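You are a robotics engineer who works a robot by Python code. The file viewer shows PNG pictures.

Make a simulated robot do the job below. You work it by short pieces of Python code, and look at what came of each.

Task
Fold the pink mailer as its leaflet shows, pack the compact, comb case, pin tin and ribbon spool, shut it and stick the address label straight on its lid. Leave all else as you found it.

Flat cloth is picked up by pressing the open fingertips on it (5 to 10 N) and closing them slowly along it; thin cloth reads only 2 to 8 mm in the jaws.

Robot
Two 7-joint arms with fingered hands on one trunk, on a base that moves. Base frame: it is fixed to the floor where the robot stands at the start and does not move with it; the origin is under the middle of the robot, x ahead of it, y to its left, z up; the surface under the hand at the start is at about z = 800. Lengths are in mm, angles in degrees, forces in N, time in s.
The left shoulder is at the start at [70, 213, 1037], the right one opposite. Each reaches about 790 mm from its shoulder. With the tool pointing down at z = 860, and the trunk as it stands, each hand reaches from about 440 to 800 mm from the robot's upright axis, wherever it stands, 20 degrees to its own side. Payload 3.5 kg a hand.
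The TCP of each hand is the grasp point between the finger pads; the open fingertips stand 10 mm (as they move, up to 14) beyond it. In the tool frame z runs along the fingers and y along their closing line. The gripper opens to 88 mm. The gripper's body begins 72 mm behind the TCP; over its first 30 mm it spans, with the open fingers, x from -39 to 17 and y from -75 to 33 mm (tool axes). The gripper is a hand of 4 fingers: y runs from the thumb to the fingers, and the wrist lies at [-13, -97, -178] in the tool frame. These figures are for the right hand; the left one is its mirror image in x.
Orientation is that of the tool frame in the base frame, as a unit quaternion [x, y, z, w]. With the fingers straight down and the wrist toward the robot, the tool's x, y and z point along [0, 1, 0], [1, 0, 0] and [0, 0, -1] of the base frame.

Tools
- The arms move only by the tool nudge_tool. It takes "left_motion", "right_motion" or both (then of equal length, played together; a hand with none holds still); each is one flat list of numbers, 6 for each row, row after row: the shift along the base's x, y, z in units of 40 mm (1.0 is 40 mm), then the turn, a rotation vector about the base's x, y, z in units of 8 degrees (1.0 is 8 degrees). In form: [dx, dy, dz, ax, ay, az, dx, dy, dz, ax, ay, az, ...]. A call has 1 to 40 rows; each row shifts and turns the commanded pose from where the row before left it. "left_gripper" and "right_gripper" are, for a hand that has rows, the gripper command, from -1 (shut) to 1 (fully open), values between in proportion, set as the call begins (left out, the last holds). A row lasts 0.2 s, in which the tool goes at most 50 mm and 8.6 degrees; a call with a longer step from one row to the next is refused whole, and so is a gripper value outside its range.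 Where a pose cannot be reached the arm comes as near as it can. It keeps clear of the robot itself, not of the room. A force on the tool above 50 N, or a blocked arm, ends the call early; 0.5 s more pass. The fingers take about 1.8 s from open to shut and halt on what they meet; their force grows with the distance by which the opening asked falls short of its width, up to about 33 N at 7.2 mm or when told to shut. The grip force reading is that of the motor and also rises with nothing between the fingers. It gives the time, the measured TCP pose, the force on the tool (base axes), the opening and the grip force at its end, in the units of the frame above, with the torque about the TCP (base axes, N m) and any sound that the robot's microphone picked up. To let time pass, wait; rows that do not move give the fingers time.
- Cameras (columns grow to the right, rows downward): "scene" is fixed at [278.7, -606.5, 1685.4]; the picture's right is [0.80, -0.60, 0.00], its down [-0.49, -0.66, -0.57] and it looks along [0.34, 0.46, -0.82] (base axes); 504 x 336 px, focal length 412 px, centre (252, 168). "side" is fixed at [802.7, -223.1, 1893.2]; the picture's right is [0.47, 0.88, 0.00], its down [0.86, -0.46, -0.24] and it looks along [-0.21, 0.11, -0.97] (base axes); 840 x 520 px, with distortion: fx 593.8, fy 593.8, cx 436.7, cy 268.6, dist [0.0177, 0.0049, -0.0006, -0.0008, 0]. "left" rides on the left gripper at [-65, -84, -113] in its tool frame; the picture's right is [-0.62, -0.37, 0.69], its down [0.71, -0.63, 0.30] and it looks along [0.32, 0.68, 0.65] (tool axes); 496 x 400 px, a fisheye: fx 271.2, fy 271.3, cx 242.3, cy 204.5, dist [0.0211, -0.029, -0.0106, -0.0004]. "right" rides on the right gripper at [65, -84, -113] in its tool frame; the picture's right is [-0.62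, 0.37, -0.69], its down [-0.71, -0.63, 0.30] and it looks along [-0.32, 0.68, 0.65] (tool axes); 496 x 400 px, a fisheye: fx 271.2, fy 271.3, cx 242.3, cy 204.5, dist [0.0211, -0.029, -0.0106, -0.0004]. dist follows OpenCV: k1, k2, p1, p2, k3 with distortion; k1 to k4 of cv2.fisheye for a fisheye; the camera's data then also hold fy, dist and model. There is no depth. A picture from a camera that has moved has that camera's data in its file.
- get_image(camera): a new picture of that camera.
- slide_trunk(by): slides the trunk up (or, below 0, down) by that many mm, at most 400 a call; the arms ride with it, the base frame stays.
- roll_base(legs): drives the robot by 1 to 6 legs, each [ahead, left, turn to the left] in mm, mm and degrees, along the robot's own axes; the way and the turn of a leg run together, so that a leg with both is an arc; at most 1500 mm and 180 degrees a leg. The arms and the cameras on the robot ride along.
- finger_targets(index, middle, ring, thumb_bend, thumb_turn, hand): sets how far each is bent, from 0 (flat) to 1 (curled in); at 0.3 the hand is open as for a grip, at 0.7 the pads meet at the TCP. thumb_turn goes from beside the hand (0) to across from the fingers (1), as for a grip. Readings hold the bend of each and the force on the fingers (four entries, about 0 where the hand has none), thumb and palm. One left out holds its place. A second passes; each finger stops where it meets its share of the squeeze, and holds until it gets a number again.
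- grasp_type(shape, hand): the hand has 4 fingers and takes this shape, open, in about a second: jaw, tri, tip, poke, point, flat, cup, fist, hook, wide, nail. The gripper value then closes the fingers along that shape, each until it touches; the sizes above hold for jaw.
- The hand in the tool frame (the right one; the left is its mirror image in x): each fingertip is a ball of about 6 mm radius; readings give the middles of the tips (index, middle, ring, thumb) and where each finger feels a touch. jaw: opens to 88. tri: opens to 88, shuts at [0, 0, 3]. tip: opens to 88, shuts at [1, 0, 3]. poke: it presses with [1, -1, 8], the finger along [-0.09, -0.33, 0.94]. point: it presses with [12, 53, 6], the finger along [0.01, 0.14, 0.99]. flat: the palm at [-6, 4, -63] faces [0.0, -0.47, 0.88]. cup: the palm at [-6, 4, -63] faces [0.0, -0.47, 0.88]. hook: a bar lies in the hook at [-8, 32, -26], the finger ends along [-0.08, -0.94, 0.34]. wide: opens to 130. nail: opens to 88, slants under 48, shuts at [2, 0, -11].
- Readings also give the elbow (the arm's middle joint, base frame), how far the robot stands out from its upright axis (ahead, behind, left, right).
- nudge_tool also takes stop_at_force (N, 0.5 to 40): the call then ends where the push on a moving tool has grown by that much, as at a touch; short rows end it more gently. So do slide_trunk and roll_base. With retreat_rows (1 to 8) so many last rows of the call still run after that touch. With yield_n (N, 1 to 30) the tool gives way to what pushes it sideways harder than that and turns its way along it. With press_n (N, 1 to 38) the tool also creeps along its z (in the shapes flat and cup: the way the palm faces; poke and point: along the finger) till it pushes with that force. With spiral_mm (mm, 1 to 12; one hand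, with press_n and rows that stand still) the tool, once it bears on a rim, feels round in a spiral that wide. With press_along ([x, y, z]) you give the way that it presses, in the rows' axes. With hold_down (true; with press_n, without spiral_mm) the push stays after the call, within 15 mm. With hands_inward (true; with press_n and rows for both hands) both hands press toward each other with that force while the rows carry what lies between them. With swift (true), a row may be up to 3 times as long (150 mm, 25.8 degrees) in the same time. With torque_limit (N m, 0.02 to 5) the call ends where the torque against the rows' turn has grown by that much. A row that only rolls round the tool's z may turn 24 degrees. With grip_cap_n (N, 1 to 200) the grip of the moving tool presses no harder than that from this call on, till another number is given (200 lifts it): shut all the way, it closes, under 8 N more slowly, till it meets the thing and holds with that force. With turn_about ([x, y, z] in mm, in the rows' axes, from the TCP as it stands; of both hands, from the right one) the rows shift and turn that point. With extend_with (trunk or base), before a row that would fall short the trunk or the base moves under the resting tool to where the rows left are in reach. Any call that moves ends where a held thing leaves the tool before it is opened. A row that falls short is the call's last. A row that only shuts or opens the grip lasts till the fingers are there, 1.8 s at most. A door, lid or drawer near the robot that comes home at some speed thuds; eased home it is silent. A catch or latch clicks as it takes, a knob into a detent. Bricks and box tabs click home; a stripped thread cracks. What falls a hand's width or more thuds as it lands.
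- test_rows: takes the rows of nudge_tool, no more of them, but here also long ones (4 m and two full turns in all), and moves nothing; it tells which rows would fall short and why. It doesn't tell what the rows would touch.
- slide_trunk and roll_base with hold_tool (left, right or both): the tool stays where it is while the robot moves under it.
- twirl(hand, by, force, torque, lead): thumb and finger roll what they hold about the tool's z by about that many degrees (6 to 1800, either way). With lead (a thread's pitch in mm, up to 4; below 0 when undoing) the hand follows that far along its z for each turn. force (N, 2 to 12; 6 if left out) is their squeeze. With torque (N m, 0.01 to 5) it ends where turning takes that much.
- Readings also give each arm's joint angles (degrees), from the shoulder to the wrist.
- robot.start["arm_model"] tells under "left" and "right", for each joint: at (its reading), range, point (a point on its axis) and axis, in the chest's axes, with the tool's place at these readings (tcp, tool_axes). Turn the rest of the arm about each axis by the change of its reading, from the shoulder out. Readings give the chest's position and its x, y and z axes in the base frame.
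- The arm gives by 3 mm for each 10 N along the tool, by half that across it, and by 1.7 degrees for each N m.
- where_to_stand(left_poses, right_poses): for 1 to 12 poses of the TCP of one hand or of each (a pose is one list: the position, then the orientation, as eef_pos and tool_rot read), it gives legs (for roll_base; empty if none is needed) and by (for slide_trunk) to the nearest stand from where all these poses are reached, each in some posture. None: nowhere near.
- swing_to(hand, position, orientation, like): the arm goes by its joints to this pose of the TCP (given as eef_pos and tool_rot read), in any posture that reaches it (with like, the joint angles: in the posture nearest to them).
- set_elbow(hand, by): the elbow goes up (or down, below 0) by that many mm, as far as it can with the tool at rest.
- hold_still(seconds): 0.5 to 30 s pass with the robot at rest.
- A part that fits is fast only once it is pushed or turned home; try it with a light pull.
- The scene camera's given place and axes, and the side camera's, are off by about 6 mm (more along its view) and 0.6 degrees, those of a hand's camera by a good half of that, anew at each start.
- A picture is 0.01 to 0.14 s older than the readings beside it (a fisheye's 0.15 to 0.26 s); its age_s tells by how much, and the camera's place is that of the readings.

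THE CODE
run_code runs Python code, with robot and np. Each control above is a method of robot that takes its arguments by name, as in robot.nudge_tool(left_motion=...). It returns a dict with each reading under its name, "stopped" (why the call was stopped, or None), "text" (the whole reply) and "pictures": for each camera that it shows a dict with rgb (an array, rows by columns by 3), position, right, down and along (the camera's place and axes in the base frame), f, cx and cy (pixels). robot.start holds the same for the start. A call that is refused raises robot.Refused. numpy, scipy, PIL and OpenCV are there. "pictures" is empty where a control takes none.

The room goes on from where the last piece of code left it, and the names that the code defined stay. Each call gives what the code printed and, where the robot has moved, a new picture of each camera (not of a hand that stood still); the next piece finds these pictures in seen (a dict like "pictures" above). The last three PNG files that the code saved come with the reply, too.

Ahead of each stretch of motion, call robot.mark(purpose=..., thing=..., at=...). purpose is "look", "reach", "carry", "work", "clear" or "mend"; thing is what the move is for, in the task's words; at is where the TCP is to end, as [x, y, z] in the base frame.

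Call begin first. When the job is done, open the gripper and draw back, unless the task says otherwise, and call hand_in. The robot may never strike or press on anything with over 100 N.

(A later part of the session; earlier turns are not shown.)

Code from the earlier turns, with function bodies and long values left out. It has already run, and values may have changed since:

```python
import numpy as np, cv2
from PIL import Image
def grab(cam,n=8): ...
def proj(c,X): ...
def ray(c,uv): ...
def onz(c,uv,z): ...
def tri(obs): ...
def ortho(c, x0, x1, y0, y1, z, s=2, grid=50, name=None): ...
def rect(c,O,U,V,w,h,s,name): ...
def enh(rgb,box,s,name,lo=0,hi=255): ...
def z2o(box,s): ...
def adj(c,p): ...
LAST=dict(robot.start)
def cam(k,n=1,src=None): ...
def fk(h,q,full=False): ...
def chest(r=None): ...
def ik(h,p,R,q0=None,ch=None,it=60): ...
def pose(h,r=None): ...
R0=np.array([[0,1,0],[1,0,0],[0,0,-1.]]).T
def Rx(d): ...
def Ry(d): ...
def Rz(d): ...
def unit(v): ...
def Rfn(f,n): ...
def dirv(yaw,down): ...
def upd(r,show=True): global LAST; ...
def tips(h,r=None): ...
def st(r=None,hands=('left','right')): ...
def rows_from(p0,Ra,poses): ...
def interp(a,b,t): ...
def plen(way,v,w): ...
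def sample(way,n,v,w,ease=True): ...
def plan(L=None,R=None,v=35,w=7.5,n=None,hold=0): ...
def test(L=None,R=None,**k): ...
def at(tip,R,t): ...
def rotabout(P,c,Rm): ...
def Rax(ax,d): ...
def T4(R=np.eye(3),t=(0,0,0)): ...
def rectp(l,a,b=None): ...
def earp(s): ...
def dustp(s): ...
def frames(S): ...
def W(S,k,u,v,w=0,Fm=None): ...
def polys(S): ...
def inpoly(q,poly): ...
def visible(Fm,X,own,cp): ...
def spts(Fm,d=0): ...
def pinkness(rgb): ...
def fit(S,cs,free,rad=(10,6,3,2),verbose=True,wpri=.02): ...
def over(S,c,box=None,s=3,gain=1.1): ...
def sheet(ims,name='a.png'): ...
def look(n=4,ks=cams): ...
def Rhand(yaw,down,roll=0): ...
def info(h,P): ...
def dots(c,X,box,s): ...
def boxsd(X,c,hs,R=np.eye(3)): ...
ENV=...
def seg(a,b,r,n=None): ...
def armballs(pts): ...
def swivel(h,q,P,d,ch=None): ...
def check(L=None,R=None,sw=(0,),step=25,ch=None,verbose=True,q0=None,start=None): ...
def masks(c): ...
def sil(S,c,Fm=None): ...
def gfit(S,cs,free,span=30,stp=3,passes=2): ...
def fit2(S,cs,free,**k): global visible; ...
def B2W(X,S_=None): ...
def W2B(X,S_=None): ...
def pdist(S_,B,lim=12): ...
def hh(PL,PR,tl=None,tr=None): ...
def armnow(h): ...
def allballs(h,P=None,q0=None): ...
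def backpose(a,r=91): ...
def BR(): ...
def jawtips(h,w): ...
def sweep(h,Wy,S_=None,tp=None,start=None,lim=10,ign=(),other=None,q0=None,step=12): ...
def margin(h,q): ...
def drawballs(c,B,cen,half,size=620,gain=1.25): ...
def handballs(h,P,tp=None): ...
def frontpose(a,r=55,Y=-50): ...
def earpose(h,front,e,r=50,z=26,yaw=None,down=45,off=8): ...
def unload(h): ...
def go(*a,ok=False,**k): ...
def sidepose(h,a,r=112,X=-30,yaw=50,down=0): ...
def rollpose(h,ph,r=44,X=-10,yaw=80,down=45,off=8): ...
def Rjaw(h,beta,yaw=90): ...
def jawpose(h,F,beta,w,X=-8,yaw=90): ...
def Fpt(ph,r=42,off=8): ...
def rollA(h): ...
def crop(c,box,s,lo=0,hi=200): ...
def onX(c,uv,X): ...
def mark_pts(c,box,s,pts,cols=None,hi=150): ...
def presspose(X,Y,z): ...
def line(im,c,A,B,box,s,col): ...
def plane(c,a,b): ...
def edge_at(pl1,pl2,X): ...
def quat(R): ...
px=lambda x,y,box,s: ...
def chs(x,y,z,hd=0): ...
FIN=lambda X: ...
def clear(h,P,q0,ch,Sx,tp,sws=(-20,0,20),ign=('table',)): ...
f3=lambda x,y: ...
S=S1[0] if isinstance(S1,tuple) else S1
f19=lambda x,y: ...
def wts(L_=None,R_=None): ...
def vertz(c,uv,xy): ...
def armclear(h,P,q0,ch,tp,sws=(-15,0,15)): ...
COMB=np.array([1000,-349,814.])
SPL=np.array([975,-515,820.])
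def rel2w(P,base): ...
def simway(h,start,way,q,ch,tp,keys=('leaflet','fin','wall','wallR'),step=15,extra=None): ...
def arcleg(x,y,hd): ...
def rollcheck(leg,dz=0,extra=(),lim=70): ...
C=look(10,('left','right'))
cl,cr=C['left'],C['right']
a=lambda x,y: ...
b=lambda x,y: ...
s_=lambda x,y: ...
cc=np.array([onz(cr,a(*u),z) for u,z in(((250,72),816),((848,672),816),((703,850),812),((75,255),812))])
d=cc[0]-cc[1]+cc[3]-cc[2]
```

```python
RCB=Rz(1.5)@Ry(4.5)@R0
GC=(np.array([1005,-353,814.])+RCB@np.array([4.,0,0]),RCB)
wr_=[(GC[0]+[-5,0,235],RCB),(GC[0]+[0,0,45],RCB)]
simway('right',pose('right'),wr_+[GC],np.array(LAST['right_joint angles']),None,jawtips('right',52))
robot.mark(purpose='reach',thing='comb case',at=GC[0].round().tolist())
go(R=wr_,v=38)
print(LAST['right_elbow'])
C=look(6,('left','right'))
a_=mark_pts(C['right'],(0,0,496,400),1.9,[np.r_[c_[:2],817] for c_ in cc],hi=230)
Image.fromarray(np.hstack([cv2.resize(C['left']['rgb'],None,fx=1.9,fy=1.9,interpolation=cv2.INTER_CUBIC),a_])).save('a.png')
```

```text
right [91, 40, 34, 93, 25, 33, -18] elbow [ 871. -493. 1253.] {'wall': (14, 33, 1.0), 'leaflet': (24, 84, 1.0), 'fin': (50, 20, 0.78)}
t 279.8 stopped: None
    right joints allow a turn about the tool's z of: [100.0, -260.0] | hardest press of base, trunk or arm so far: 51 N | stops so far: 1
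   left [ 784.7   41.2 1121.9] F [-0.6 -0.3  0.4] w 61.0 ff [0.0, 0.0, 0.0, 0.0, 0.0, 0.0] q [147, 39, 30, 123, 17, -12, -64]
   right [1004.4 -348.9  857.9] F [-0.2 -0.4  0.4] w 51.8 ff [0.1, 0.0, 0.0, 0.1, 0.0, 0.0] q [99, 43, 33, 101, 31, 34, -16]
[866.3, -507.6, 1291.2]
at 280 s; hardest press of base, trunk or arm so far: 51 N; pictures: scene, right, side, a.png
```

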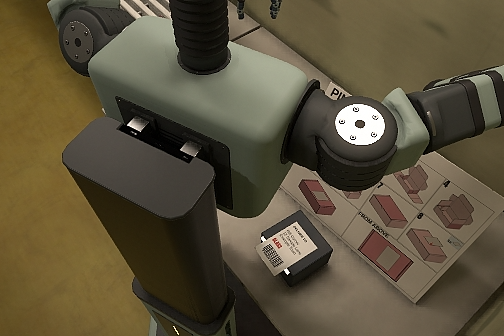

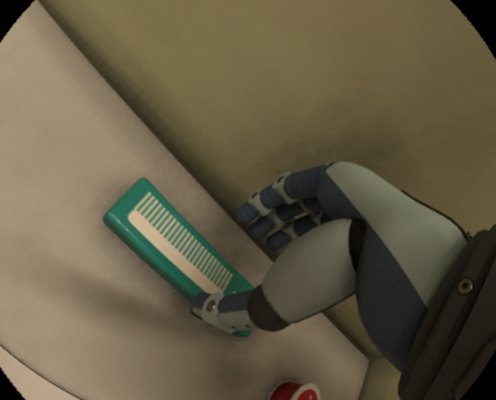

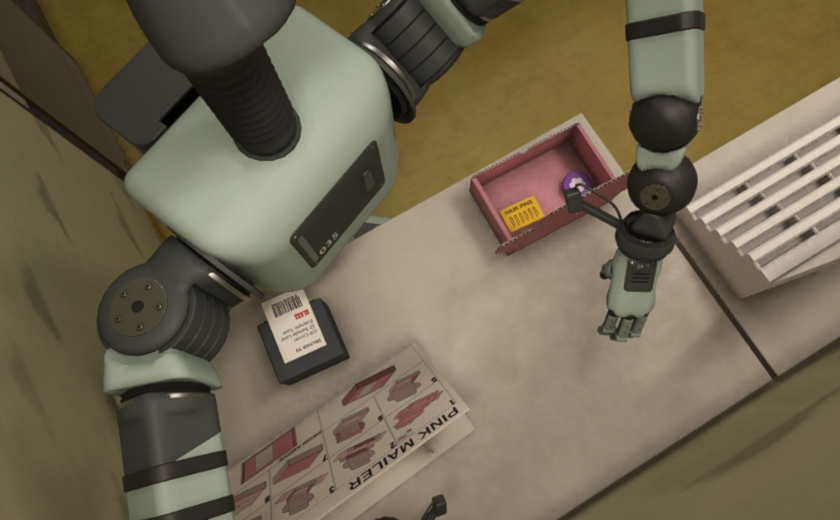

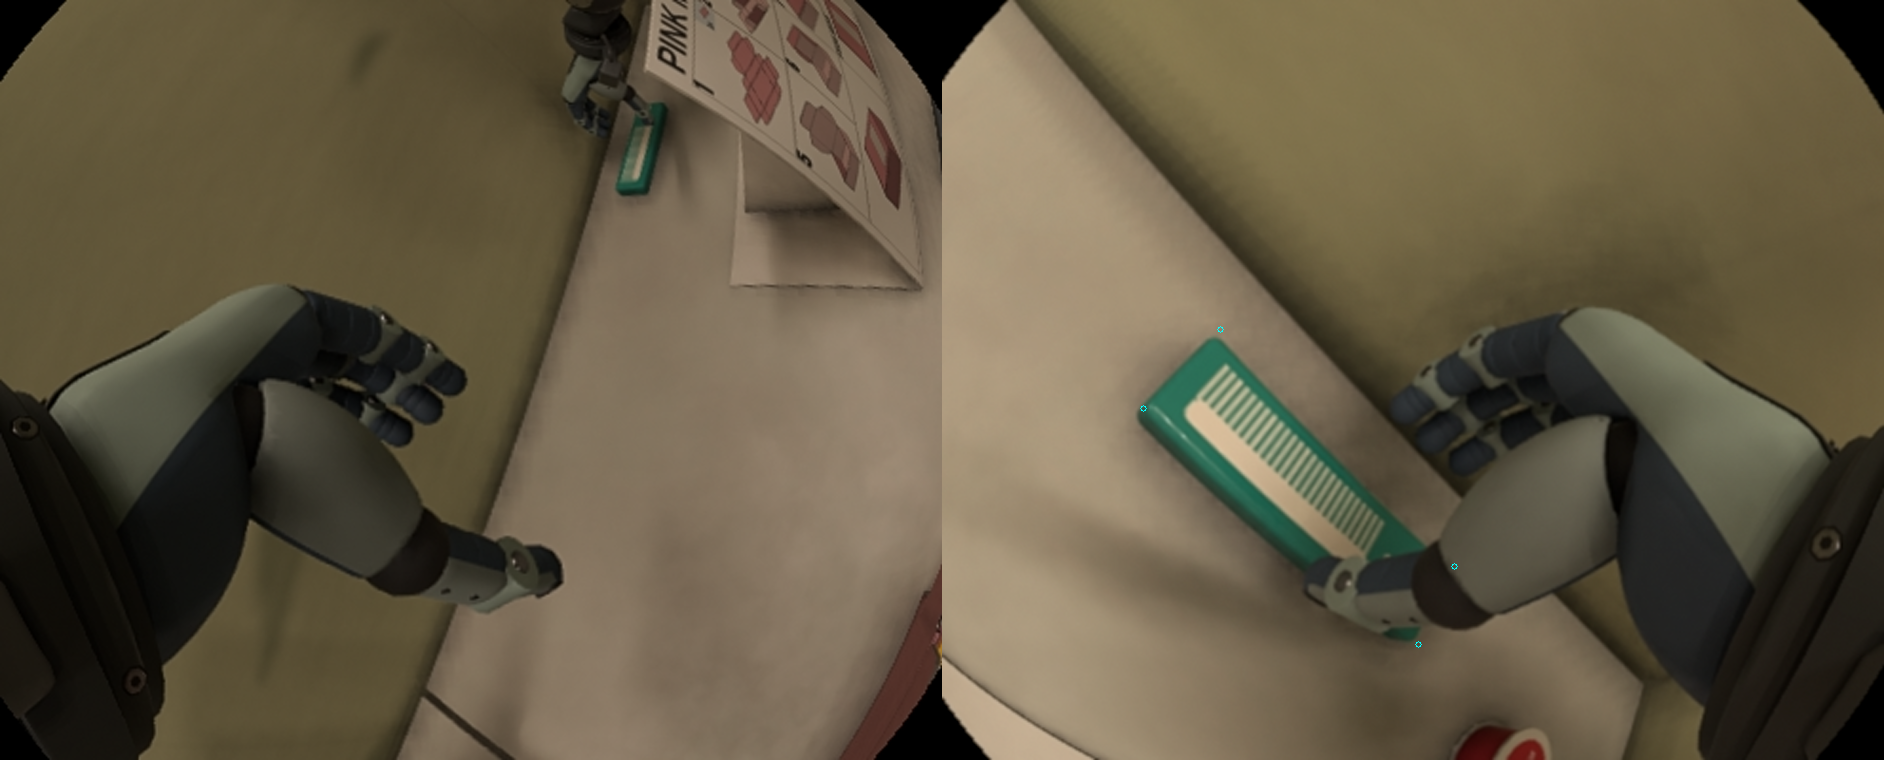

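```python
GC=(np.array([1003.3,-352,814.3])+RCB@np.array([4.,0,0]),RCB)
go(R=[(GC[0]+[0,0,12],RCB),GC],n=3)
r=upd(robot.nudge_tool(right_motion=[0.]*6,right_gripper=-1,grip_cap_n=14))
print(LAST['right_fingertips'],LAST['right_touch'])
b=LAST['robot x, y, heading']
def w_of(relp,z): return np.r_[(np.array([b[0],b[1],0])+Rz(b[2])@np.r_[relp,0])[:2],z]
pr,Rr=pose('right')
for relp in ((420,-60),(400,-120),(460,-100),(450,-20)):
    Pe=(w_of(relp,1125),Rz(b[2])@Ry(4.5)@R0)
    q=simway('right',(pr,Rr),[(pr+[0,0,60],Rr),(pr+[-12,0,290],Rr),Pe],np.array(LAST['right_joint angles']),None,jawtips('right',34))
    el=ik('right',*Pe,q0=q)[3][3];print(relp,Pe[0].round(),'elbow rel',(Rz(-b[2])@(el-[b[0],b[1],0])).round(),hh(pose('left'),Pe))
SPL=np.array([959.3,-515,823.])
ql=np.array(LAST['left_joint angles'])
for Bs in ((430,-290,-25,0),(430,-270,-25,0),(430,-300,-15,0)):
  for yw in (-80,-95):
    RS=Rz(yw)@R0;P0_=rel2w(pose('left'),Bs);print(Bs,yw,P0_[0].round())
    simway('left',P0_,[(SPL+[0,0,270],RS),(SPL,RS)],ql,chs(Bs[0]+2,Bs[1]+2,1274,Bs[2]),jawtips('left',70))
```

```text
t 280.9 stopped: None
    right joints allow a turn about the tool's z of: [80.0, -130.0] | hardest press of base, trunk or arm so far: 51 N | stops so far: 1
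   left [ 784.6   41.2 1122. ] F [-0.5  0.  -0.2] w 61.0 ff [0.1, 0.0, 0.0, 0.1, 0.0, 0.0] q [147, 39, 30, 123, 17, -12, -64]
   right [1000.8 -346.5  815.6] F [0.2 0.1 0.1] w 51.8 ff [0.1, 0.0, 0.0, 0.0, 0.0, 0.0] q [91, 41, 35, 95, 25, 35, -19]
t 282.4 stopped: None
    right joints allow a turn about the tool's z of: [80.0, -130.0] | hardest press of base, trunk or arm so far: 51 N | stops so far: 1
   left [ 784.6   41.1 1122. ] F [-0.3  0.3 -0.2] w 61.0 ff [0.0, 0.0, 0.1, 0.1, 0.0, 0.0] q [147, 39, 30, 123, 17, -12, -64]
   right [1001.1 -346.8  816. ] F [ 0.3 -0.7  0.5] w 34.3 ff [7.6, 4.1, 2.1, 0.1, 13.8, 0.0] q [91, 41, 35, 95, 26, 35, -19]
[[4.8, 23.0, 2.3], [-9.0, 22.9, 2.3], [-23.5, 23.3, 0.7], [1.7, -23.6, 0.7]] [[5.0, 19.7, 3.7], [-8.9, 18.9, 2.7], [-23.6, 18.5, 1.1], [1.2, -21.0, 1.5]]
   right [137, 16, 64, 128, 64, 3, 18] elbow [ 796. -394. 1476.] {'leaflet': (27, 85, 0.03), 'fin': (46, 20, 0.11), 'wall': (21, 33, 0.03)}
(420, -60) [ 834. -147. 1125.] elbow rel [ 283. -269. 1476.] 129
   right [141, 28, 60, 139, 64, 5, 15] elbow [ 798. -459. 1475.] {'leaflet': (27, 85, 0.03), 'fin': (46, 20, 0.12), 'wall': (21, 33, 0.03)}
(400, -120) [ 841. -210. 1125.] elbow rel [ 257. -329. 1475.] 190
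   right [135, 24, 59, 123, 62, 4, 5] elbow [ 812. -431. 1460.] {'leaflet': (27, 85, 0.03), 'fin': (46, 20, 0.11), 'wall': (21, 33, 0.03)}
(460, -100) [ 887. -167. 1125.] elbow rel [ 282. -309. 1460.] 151
   right [133, 9, 64, 116, 64, 1, 15] elbow [ 795. -355. 1467.] {'leaflet': (27, 85, 0.03), 'fin': (46, 20, 0.1), 'wall': (21, 33, 0.03)}
(450, -20) [ 845.  -98. 1125.] elbow rel [ 298. -232. 1467.] 90
(430, -290, -25, 0) -80 [ 896. -362. 1122.]
   left [83, 4, 33, 57, -1, -9, -68] elbow [ 851. -242. 1214.] {'leaflet': (12, 20, 0.74), 'fin': (48, 19, 1.0)}
(430, -290, -25, 0) -95 [ 896. -362. 1122.]
   left [79, 3, 34, 47, -4, -25, -80] elbow [ 845. -245. 1197.] {'leaflet': (35, 79, 1.0), 'wall': (56, 90, 1.0), 'fin': (54, 7, 0.77)}
(430, -270, -25, 0) -80 [ 896. -342. 1122.]
   left [81, 1, 34, 51, 0, -12, -66] elbow [ 842. -237. 1206.] {'leaflet': (12, 20, 0.75), 'fin': (48, 19, 1.0)}
(430, -270, -25, 0) -95 [ 896. -342. 1122.]
   left [77, -1, 35, 39, -3, -28, -79] elbow [ 832. -242. 1184.] {'wall': (56, 90, 1.0), 'leaflet': (25, 79, 1.0), 'fin': (54, 7, 0.78)}
(430, -300, -15, 0) -80 [ 902. -290. 1122.]
   left [77, -9, 34, 40, 1, -20, -70] elbow [ 805. -243. 1186.] {'leaflet': (5, 80, 1.0), 'fin': (48, 19, 1.0)}
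(430, -300, -15, 0) -95 [ 902. -290. 1122.]
   left [66, -16, 34, 11, 0, -44, -83] elbow [ 768. -265. 1137.] {'wall': (56, 90, 0.97), 'leaflet': (-22, 78, 1.0), 'fin': (52, 79, 1.0)}
at 282 s; hardest press of base, trunk or arm so far: 51 N; pictures: scene, right, side
```

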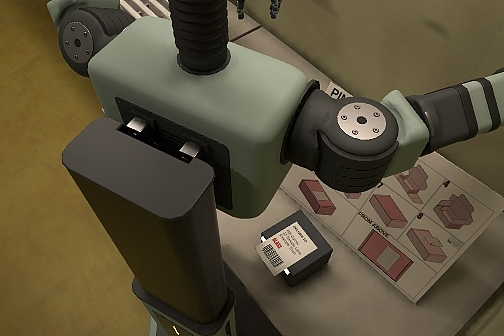

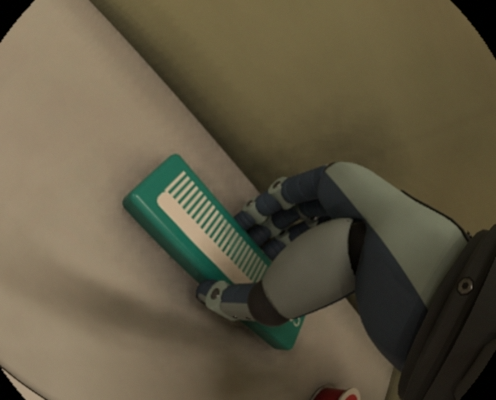

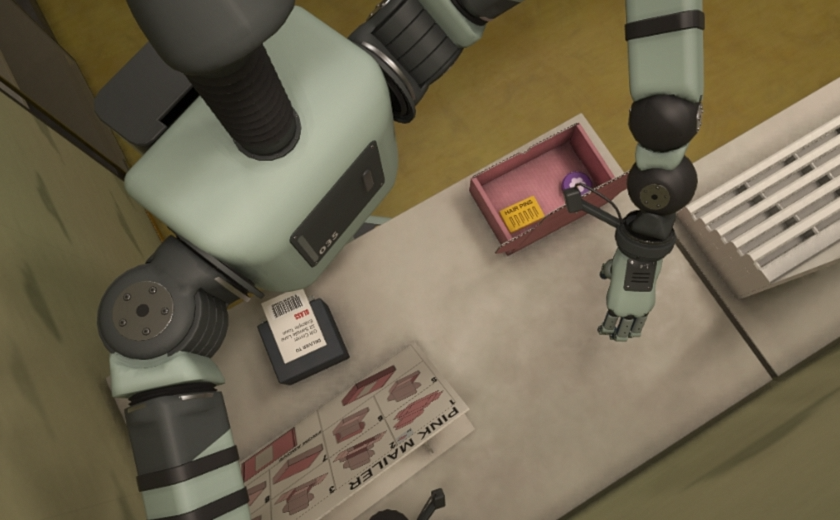

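```python
Bs=(432,-285,-27,0);chB=chs(Bs[0]+2,Bs[1]+2,1274,Bs[2]);RS=Rz(-92)@R0
P0_=rel2w(pose('left'),Bs);wayS=[(SPL+[0,0,270],RS),(SPL,RS)]
simway('left',P0_,wayS,ql,chB,jawtips('left',70))
LB=[];q=ql
for P in sample([P0_]+wayS,14,15,5,False):
    q,e,ea,pts=ik('left',*P,q0=q,ch=chB);LB.append(np.r_[handballs('left',P),armballs(pts)])
LB=np.concatenate(LB)
qtop=np.array(LAST['right_joint angles']);Ptop=(pr+[-12,0,290],Rr)
for P in sample([(pr,Rr),Ptop],15,15,5,False): qtop=ik('right',*P,q0=qtop)[0]
out=[]
for rx in (340,380,420):
  for ry in (-80,-40,0):
    for yw in (0,25):
        Pe=(w_of((rx,ry),1120),Rz(b[2]+yw)@Ry(4.5)@R0);q=qtop
        for P in sample([Ptop,Pe],15,15,5,False): q,e,ea,pts=ik('right',*P,q0=q)
        B=np.r_[handballs('right',Pe),armballs(pts),[np.r_[pts[3],72]],seg(Pe[0]+Pe[1]@[69,0,3],Pe[0]+Pe[1]@[-73,0,3],20)]
        B[:,:3]=np.r_[Bs[0],Bs[1],0]+(B[:,:3]-[b[0],b[1],0])@Rz(Bs[2]-b[2]).T
        dw=(ENV['wallR'](B[:,:3])-B[:,3]).min();dl=(np.linalg.norm(B[:,None,:3]-LB[None,:,:3],axis=-1)-B[:,None,3]-LB[None,:,3]).min()
        print((rx,ry,yw),q.round(),round(e+3*ea),'wall',round(dw),'left arm',round(dl),'elbow rel',(Rz(-b[2])@(pts[3]-[b[0],b[1],0])).round())
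```

```text
left [81, 6, 34, 52, -4, -19, -77] elbow [ 857. -243. 1206.] {'leaflet': (31, 19, 0.7), 'wall': (61, 90, 1.0), 'fin': (55, 6, 1.0)}
(340, -80, 0) [128.  19.  82. 142.  82.  -2.  32.] 22 wall -6 left arm 134 elbow rel [ 302. -279. 1450.]
(340, -80, 25) [114.  33.  94. 142.  82.   2.  -4.] 26 wall -71 left arm 157 elbow rel [ 312. -349. 1385.]
(340, -40, 0) [129.  11.  84. 142.  82.  -0.  41.] 0 wall 29 left arm 114 elbow rel [ 305. -237. 1457.]
(340, -40, 25) [116.  23.  93. 142.  82.   6.   6.] 9 wall -37 left arm 128 elbow rel [ 325. -302. 1401.]
(340, 0, 0) [141.   1.  75. 135.  66.  -3.  43.] 0 wall 93 left arm 85 elbow rel [ 264. -186. 1499.]
(340, 0, 25) [139.  12.  72. 139.  56.   6.  13.] 0 wall 38 left arm 101 elbow rel [ 275. -244. 1489.]
(380, -80, 0) [140.  18.  65. 140.  65.   4.  27.] 0 wall 10 left arm 102 elbow rel [ 269. -280. 1486.]
(380, -80, 25) [138.  31.  62. 140.  54.   7.  -9.] 0 wall -42 left arm 129 elbow rel [ 261. -343. 1462.]
(380, -40, 0) [139.  10.  68. 134.  65.   2.  30.] 0 wall 42 left arm 79 elbow rel [ 277. -239. 1488.]
(380, -40, 25) [136.  22.  65. 136.  54.   7.  -2.] 0 wall -12 left arm 101 elbow rel [ 277. -300. 1470.]
(380, 0, 0) [137.   3.  71. 128.  66.  -1.  33.] 0 wall 73 left arm 64 elbow rel [ 281. -200. 1485.]
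(380, 0, 25) [135.  14.  68. 131.  55.   6.   2.] 0 wall 20 left arm 71 elbow rel [ 288. -257. 1474.]
(420, -80, 0) [137.  20.  62. 131.  64.   4.  17.] 0 wall -3 left arm 77 elbow rel [ 280. -288. 1472.]
(420, -80, 25) [135.  31.  60. 131.  52.   5. -17.] 0 wall -47 left arm 100 elbow rel [ 271. -344. 1450.]
(420, -40, 0) [135.  12.  65. 126.  65.   3.  21.] 0 wall 28 left arm 46 elbow rel [ 289. -248. 1474.]
(420, -40, 25) [133.  23.  63. 128.  53.   5. -11.] 0 wall -20 left arm 73 elbow rel [ 287. -304. 1457.]
(420, 0, 0) [134.   5.  67. 120.  66.   0.  23.] 0 wall 59 left arm 25 elbow rel [ 294. -209. 1472.]
(420, 0, 25) [132.  15.  66. 123.  53.   5.  -7.] 0 wall 10 left arm 46 elbow rel [ 298. -264. 1460.]
at 282 s; hardest press of base, trunk or arm so far: 51 N; pictures: none, as the robot has not moved
```

```python
Pe=(w_of((380,-4),1120),Rz(b[2])@Ry(4.5)@R0)
wr_=[(pr+[0,0,60],Rr),(pr+[-12,0,275],Rr),(pr+[-50,45,303],interp((pr,Rr),Pe,.2)[1]),Pe]
simway('right',(pr,Rr),wr_,np.array(LAST['right_joint angles']),None,jawtips('right',34));print(hh(pose('left'),Pe))
robot.mark(purpose='carry',thing='comb case',at=Pe[0].round().tolist())
go(R=wr_,v=42)
print(LAST['right_elbow'])
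leg=arcleg(432,-285,-27);rollcheck(leg,extra=seg(Pe[0]+Pe[1]@[69,0,3],Pe[0]+Pe[1]@[-73,0,3],18))
```

```text
right [138, 4, 70, 129, 66, 0, 32] elbow [ 767. -336. 1486.] {'leaflet': (27, 85, 0.02), 'fin': (46, 20, 0.1), 'wall': (21, 33, 0.02)}
83
t 286.1 stopped: None
    right joints allow a turn about the tool's z of: [50.0, -200.0] | hardest press of base, trunk or arm so far: 51 N | stops so far: 1
   left [ 783.4   41.8 1122.6] F [ 0.6 -0.4  1.5] w 61.0 ff [0.1, 0.0, 0.1, 0.1, 0.0, 0.0] q [147, 39, 30, 123, 17, -12, -63]
   right [ 774.6 -111.9 1118.7] F [-1.3  0.  -0.7] w 33.5 ff [7.3, 3.8, 2.4, 0.0, 13.5, 0.1] q [139, 4, 70, 129, 65, 0, 33]
[759.4, -338.6, 1489.7]
ends [ 432. -285.] -27 {'leaflet': (34, 0.63), 'column': (26, 1.0)}
at 286 s; hardest press of base, trunk or arm so far: 51 N; pictures: scene, right, side
```

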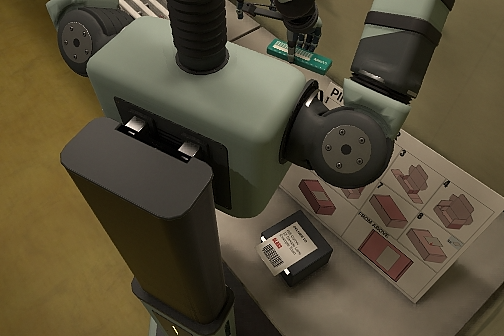

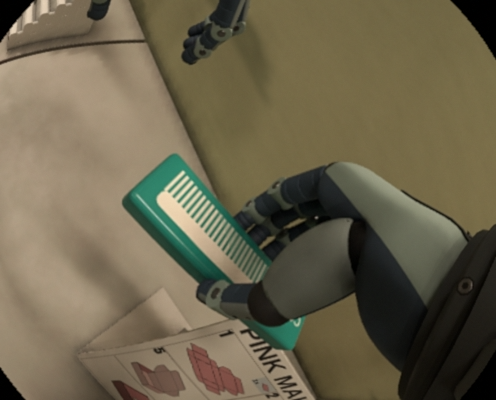

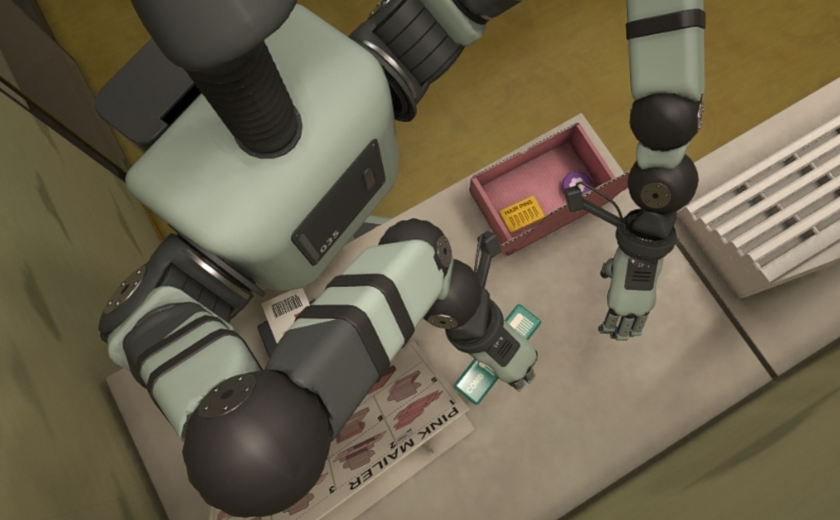

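```python
robot.mark(purpose='reach',thing='ribbon spool',at=[959,-515,823])
r=upd(robot.roll_base(legs=[arcleg(427,-288,-27.5)]));print(LAST['robot x, y, heading'],LAST['right_elbow'],LAST['left_elbow'])
if r['stopped']: raise RuntimeError
C=look(8,('left','right'))
RS=Rz(-92)@R0
GS=(SPL-RS@np.array([3.,0,0]),RS)
wl_=[(GS[0]+[4,15,275],RS),(GS[0]+[2,0,55],RS)]
simway('left',pose('left'),wl_+[GS],np.array(LAST['left_joint angles']),None,jawtips('left',70))
sweep('left',wl_+[GS],tp=jawtips('left',70),other=np.r_[allballs('right'),seg(pose('right')[0]+pose('right')[1]@[69,0,3],pose('right')[0]+pose('right')[1]@[-73,0,3],20)])
ringp=[np.array([959.3+26.7*np.cos(t),-515+26.7*np.sin(t),831]) for t in np.arange(0,6.28,.524)]
uv=proj(C['left'],SPL[None])[0].round().astype(int);bx=(int(uv[0]-40),int(max(0,uv[1]-40)),int(uv[0]+40),int(max(0,uv[1]-40)+80))
Image.fromarray(mark_pts(C['left'],bx,10,ringp,hi=220)).save('a.png');print(bx)
```

```text
t 289.3 stopped: None
    hardest press of base, trunk or arm so far: 51 N | stops so far: 1
   left [ 889.7 -376.7 1122.8] F [ 0.2 -0.4  0.3] w 61.0 ff [0.1, 0.0, 0.0, 0.1, 0.0, 0.0] q [147, 39, 30, 123, 17, -12, -64]
   right [ 763.5 -465.7 1120.4] F [-0.4  0.9  0.2] w 33.1 ff [7.2, 3.7, 2.4, 0.1, 13.6, 0.1] q [139, 4, 69, 129, 65, -1, 32]
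[430.9, -283.9, -27.5] [576.7, -594.4, 1491.2] [806.2, -43.1, 1456.9]
   left [82, 7, 34, 54, -4, -19, -78] elbow [ 856. -244. 1208.] {'leaflet': (31, 20, 0.72), 'wall': (59, 90, 0.34), 'fin': (52, 6, 1.0)}
left q [82, 7, 34, 54, -4, -19, -78] {'table': (12, 29, '@1.00')}
(273, 199, 353, 279)
at 289 s; hardest press of base, trunk or arm so far: 51 N; pictures: scene, right, left, side, a.png
```

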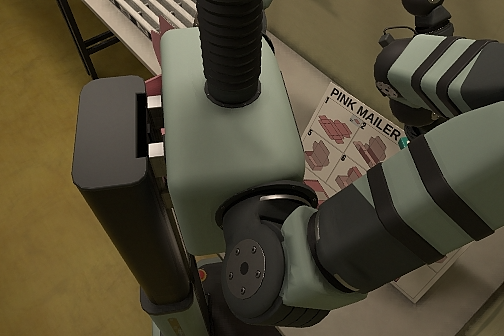

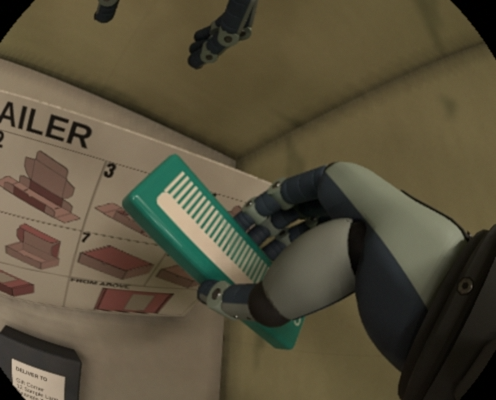

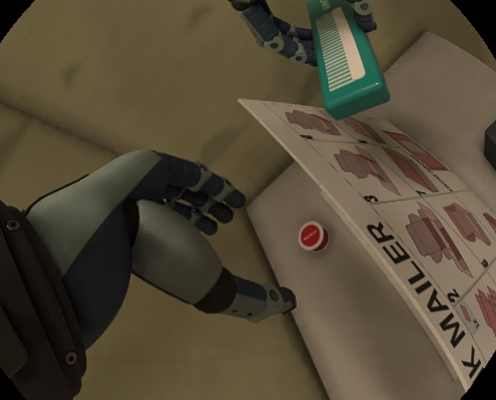

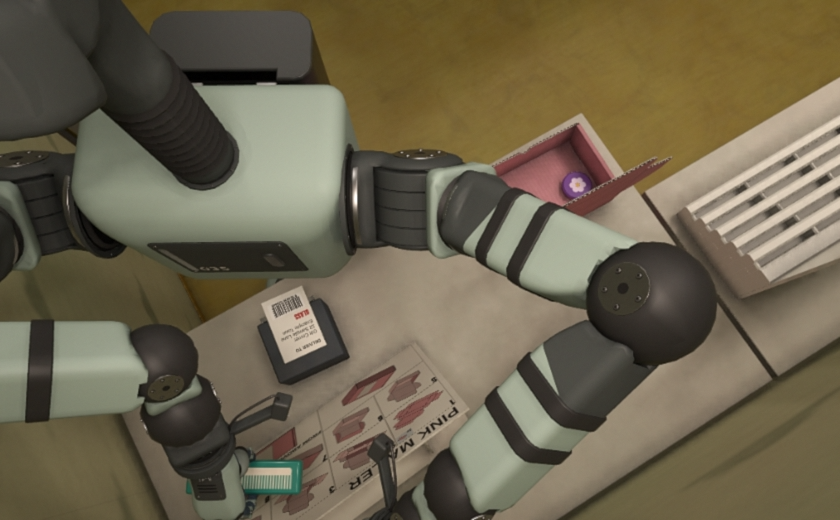

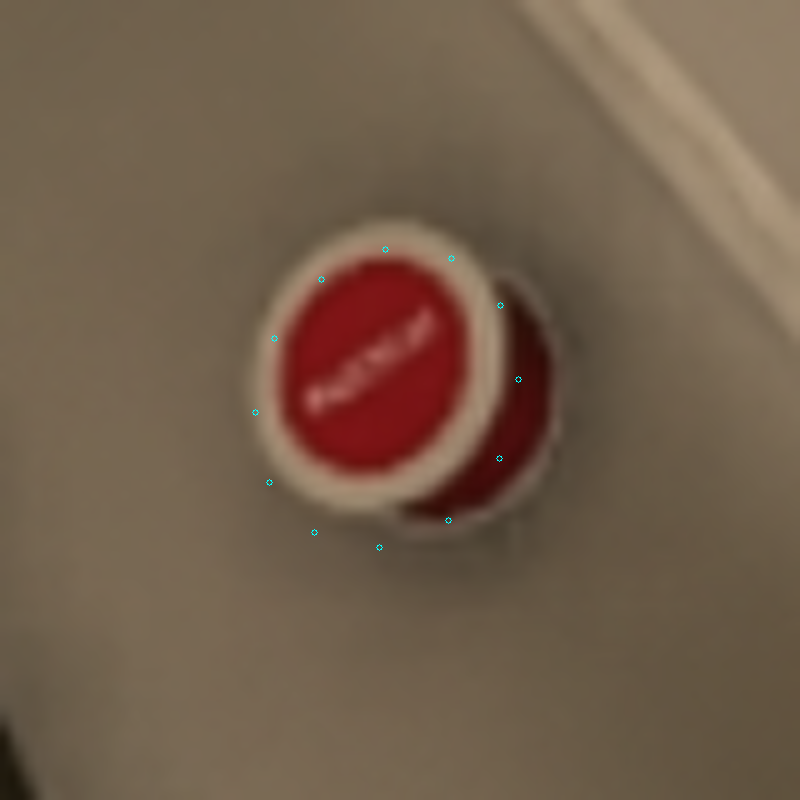

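```python
u1=px(374,366,bx,10);c1=C['left'];e1=onz(c1,u1,831);print(e1.round(1))
SPL=np.r_[e1[:2],823];GS=(SPL-RS@np.array([3.,0,0]),RS)
wl_=[(GS[0]+[6,15,275],RS),(GS[0]+[2,0,55],RS)]
go(L=wl_,v=40,lg=72)
print(LAST['left_elbow'])
C=look(6,('left',))
ringp=[np.array([SPL[0]+26.7*np.cos(t),SPL[1]+26.7*np.sin(t),831]) for t in np.arange(0,6.28,.524)]
uv=proj(C['left'],SPL[None])[0].round().astype(int);bx=(int(uv[0]-75),int(max(0,uv[1]-75)),int(uv[0]+75),int(max(0,uv[1]-75)+150))
Image.fromarray(mark_pts(C['left'],bx,6,ringp,hi=220)).save('a.png');print(bx)
```

```text
[ 958.1 -520.8  831. ]
t 292.6 stopped: None
    left joints allow a turn about the tool's z of: [40.0, -80.0] | hardest press of base, trunk or arm so far: 51 N | stops so far: 1
   left [ 956.9 -520.4  877. ] F [-0.4 -0.1  1. ] w 71.6 ff [0.0, 0.0, 0.1, 0.0, 0.0, 0.0] q [92, 9, 34, 65, -2, -17, -75]
   right [ 763.3 -465.8 1120.4] F [-0.2 -1.  -0.1] w 32.2 ff [7.1, 3.6, 2.2, 0.0, 12.9, 0.1] q [139, 4, 70, 129, 65, -1, 33]
[864.0, -240.2, 1261.1]
(224, 192, 374, 342)
at 293 s; hardest press of base, trunk or arm so far: 51 N; pictures: scene, left, side, a.png
```

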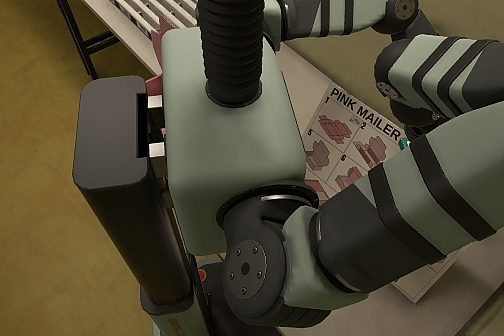

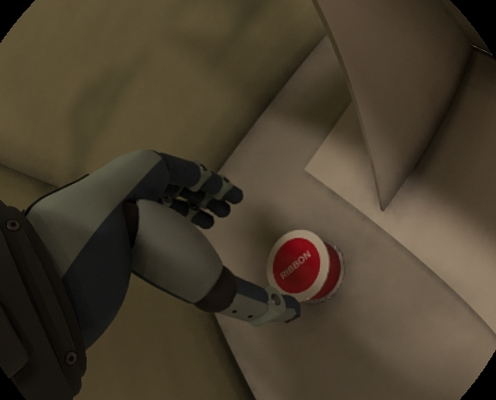

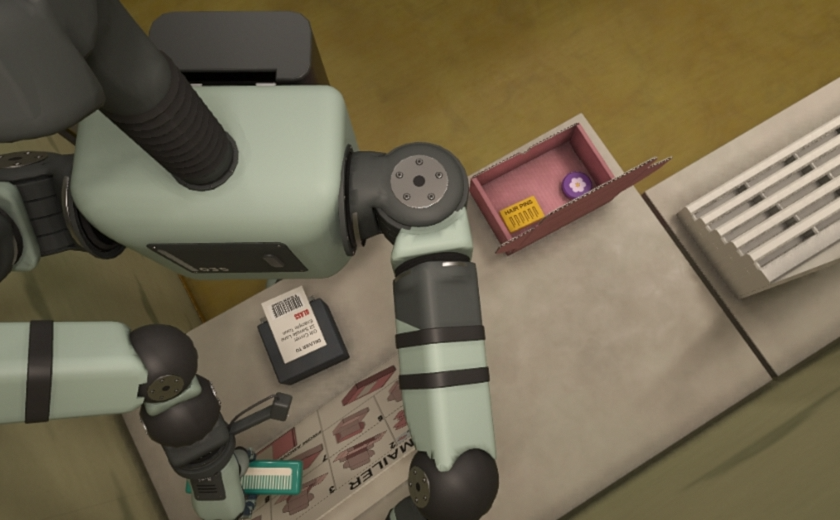

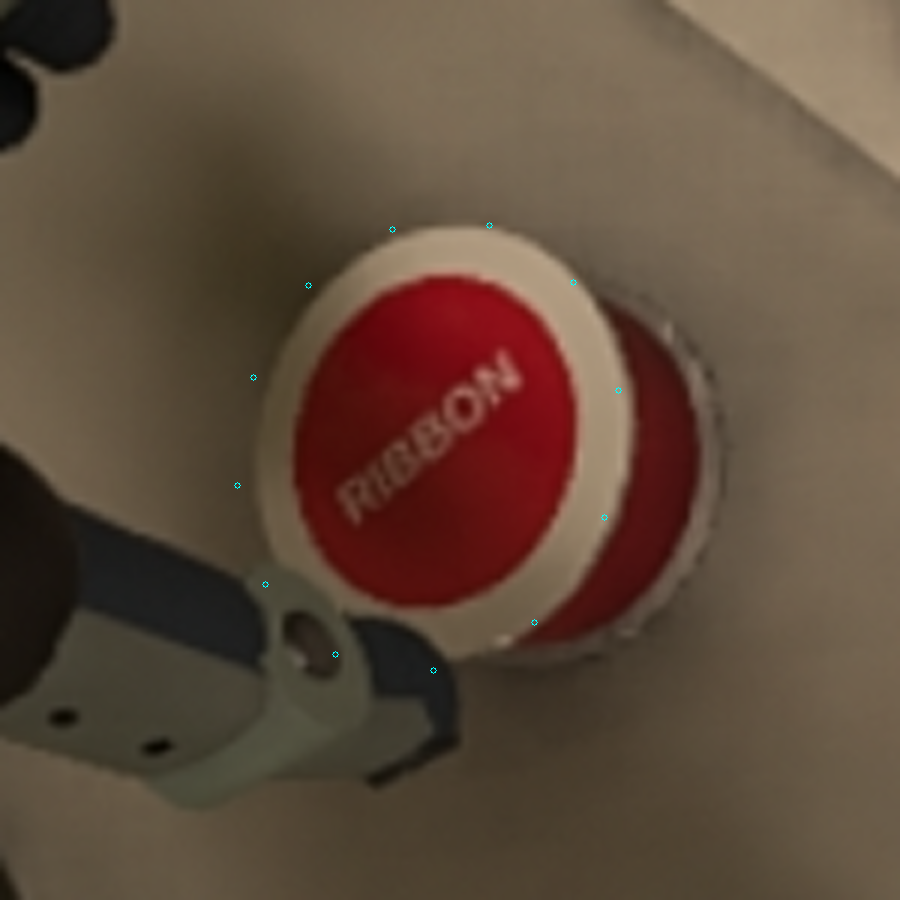

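```python
X,e=tri([(c1,u1),(C['left'],px(433,438,bx,6))]);print(X.round(1),e, onz(C['left'],px(433,438,bx,6),828).round(1))
SPL=np.r_[onz(C['left'],px(433,438,bx,6),828.5)[:2],821.5];GS=(SPL-RS@np.array([3.,0,0]),RS)
go(L=[(GS[0]+[0,0,20],RS),GS],n=3)
r=upd(robot.nudge_tool(left_motion=[0.]*6,left_gripper=-1,grip_cap_n=12))
print(LAST['left_fingertips'],LAST['left_touch'])
pl,Rl=pose('left');b=LAST['robot x, y, heading']
PLe=(w_of((470,120),1122),Rz(b[2]-40)@R0)
wl_=[(pl+[4,4,50],Rl),(pl+[10,25,280],Rl),(pl+[-5,70,302],interp((pl,Rl),PLe,.3)[1]),PLe]
simway('left',(pl,Rl),wl_,np.array(LAST['left_joint angles']),None,jawtips('left',48));print(hh(PLe,pose('right')))
```

```text
[ 953.  -514.5  841.4] [array([ 0.8, -0.1]), array([-1.9,  0.6])] [ 957.1 -521.1  828. ]
t 293.7 stopped: None
    left joints allow a turn about the tool's z of: [20.0, -100.0] | hardest press of base, trunk or arm so far: 51 N | stops so far: 1
   left [ 952.9 -522.1  821.8] F [0.5 0.8 0.4] w 71.6 ff [0.0, 0.1, 0.0, 0.0, 0.0, 0.1] q [82, 6, 32, 54, -5, -18, -76]
   right [ 763.3 -465.9 1120.4] F [-0.3 -0.1 -1. ] w 32.2 ff [7.2, 3.6, 2.2, 0.0, 12.9, 0.0] q [139, 4, 70, 129, 65, -1, 33]
t 295.4 stopped: None
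    left joints allow a turn about the tool's z of: [20.0, -100.0] | hardest press of base, trunk or arm so far: 51 N | stops so far: 1
   left [ 953.  -521.7  821.9] F [-0.3  0.6 -0.7] w 40.4 ff [1.6, 1.2, 0.4, 0.0, 3.3, 0.0] q [82, 6, 32, 55, -5, -17, -76]
   right [ 763.3 -465.8 1120.4] F [-0.1  0.5 -0.7] w 32.6 ff [7.8, 3.6, 2.4, 0.1, 13.7, 0.0] q [139, 4, 70, 129, 65, -1, 33]
[[-4.5, 23.3, 3.2], [8.9, 27.3, 2.4], [23.1, 23.3, 0.1], [-0.4, -29.0, 2.3]] [[-1.7, 18.9, 1.8], [10.1, 22.6, 2.6], [20.5, 21.4, -4.0], [0.9, -24.5, -1.7]]
   left [146, 32, 31, 122, 19, -3, -47] elbow [ 806.  -76. 1473.] {'leaflet': (31, 19, 0.31), 'fin': (50, 6, 0.03), 'wall': (56, 90, 0.69)}
59
at 295 s; hardest press of base, trunk or arm so far: 51 N; pictures: scene, left, side
```

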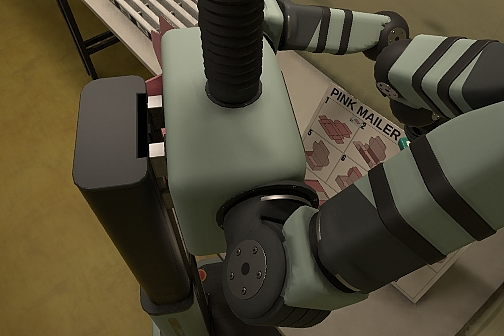

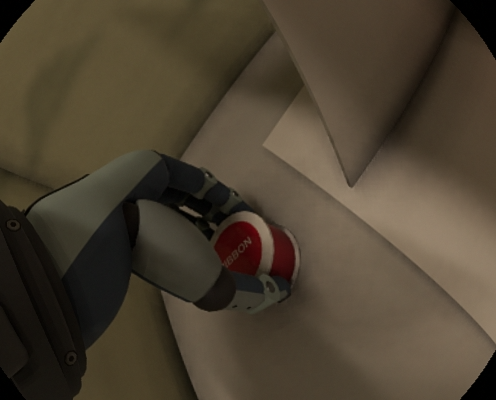

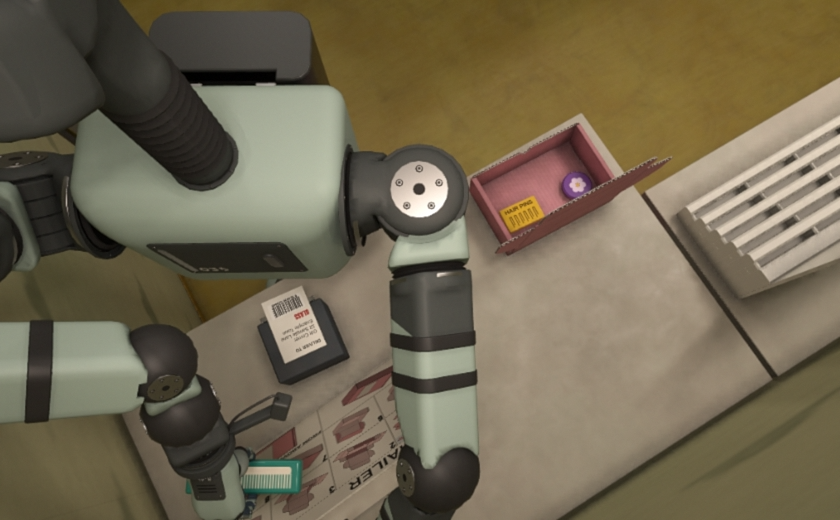

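```python
robot.mark(purpose='carry',thing='ribbon spool',at=[560,158,824])
rw=plan(L=wl_,v=42);rw['left_motion']=[0.]*12+rw['left_motion']
r=upd(robot.nudge_tool(**rw))
if r['stopped']: raise RuntimeError
leg=arcleg(0,140,0);pr,Rr=pose('right')
rollcheck(leg,extra=list(seg(pr+Rr@[69,0,3],pr+Rr@[-73,0,3],18))+[np.r_[pose('left')[0]+[0,0,-5],28]])
```

```text
t 299.3 stopped: None
    left joints allow a turn about the tool's z of: [170.0, -80.0] | hardest press of base, trunk or arm so far: 51 N | stops so far: 1
   left [ 902.5 -392.4 1123.3] F [ 0.6 -0.2 -0.7] w 37.1 ff [4.4, 3.6, 3.0, 0.0, 10.2, 0.0] q [146, 33, 32, 123, 21, -3, -46]
   right [ 763.4 -465.2 1120.5] F [ 0.1  0.3 -0.3] w 31.8 ff [7.9, 3.5, 2.1, 0.0, 13.4, 0.1] q [139, 4, 69, 129, 65, -1, 33]
ends [ -0. 140.] 0 {'leaflet': (25, 0.28), 'column': (32, 0.02), 'tuck': (14, 0.68)}
at 299 s; hardest press of base, trunk or arm so far: 51 N; pictures: scene, left, side
```

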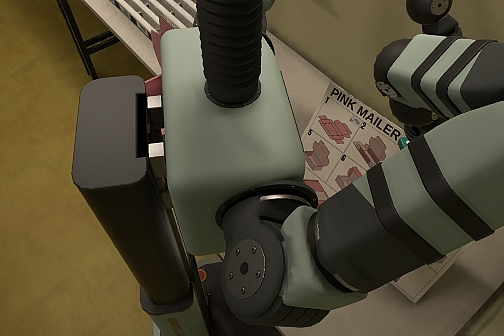

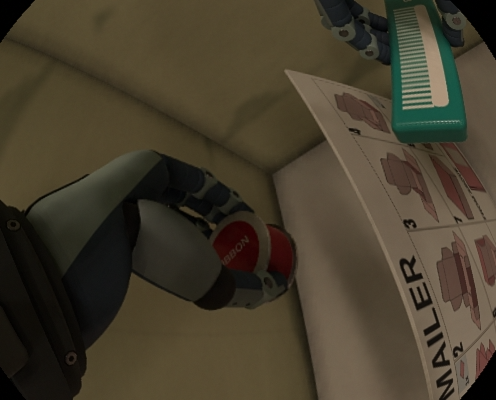

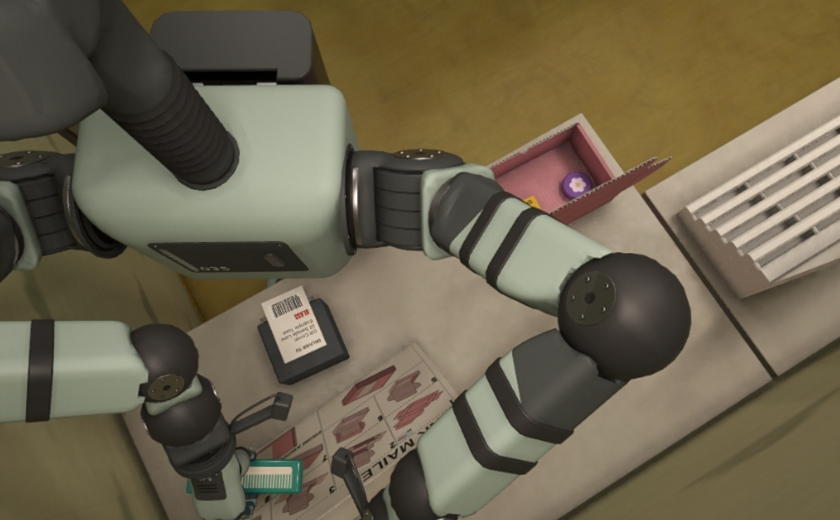

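```python
robot.mark(purpose='carry',thing='ribbon spool and comb case',at=[560,158,824])
r=upd(robot.roll_base(legs=[arcleg(0,140,0)]));print(LAST['robot x, y, heading'])
if r['stopped']: raise RuntimeError
C=look(8)
S1=fit2(S,[C['side'],C['scene']],['x','y','yaw','F','B','lid']);S=S1[0] if isinstance(S1,tuple) else S1
Image.fromarray(np.hstack([over(S,C['left'],s=900),over(S,C['right'],s=900)])).save('a.png')
Image.fromarray(crop(C['side'],(460,110,680,260),8,0,220)).save('b.png')
```

```text
t 302.6 stopped: None
    hardest press of base, trunk or arm so far: 51 N | stops so far: 1
   left [ 468.9  262.2 1122.2] F [0.  0.3 0.5] w 37.1 ff [4.4, 3.6, 3.0, 0.1, 10.1, 0.1] q [145, 33, 32, 122, 21, -3, -46]
   right [ 378.4  135.4 1119.3] F [-0.8  0.5 -1.2] w 31.8 ff [7.9, 3.5, 2.1, 0.0, 13.4, 0.1] q [139, 4, 69, 129, 65, -1, 32]
[-1.3, 142.6, 0.2]
{'x': 537.2, 'y': 148.4, 'yaw': -0.1, 'F': 89.4, 'B': 85.2, 'lid': 0.7} n [499, 566] med 0.33
at 303 s; hardest press of base, trunk or arm so far: 51 N; pictures: scene, right, left, side, a.png, b.png
```

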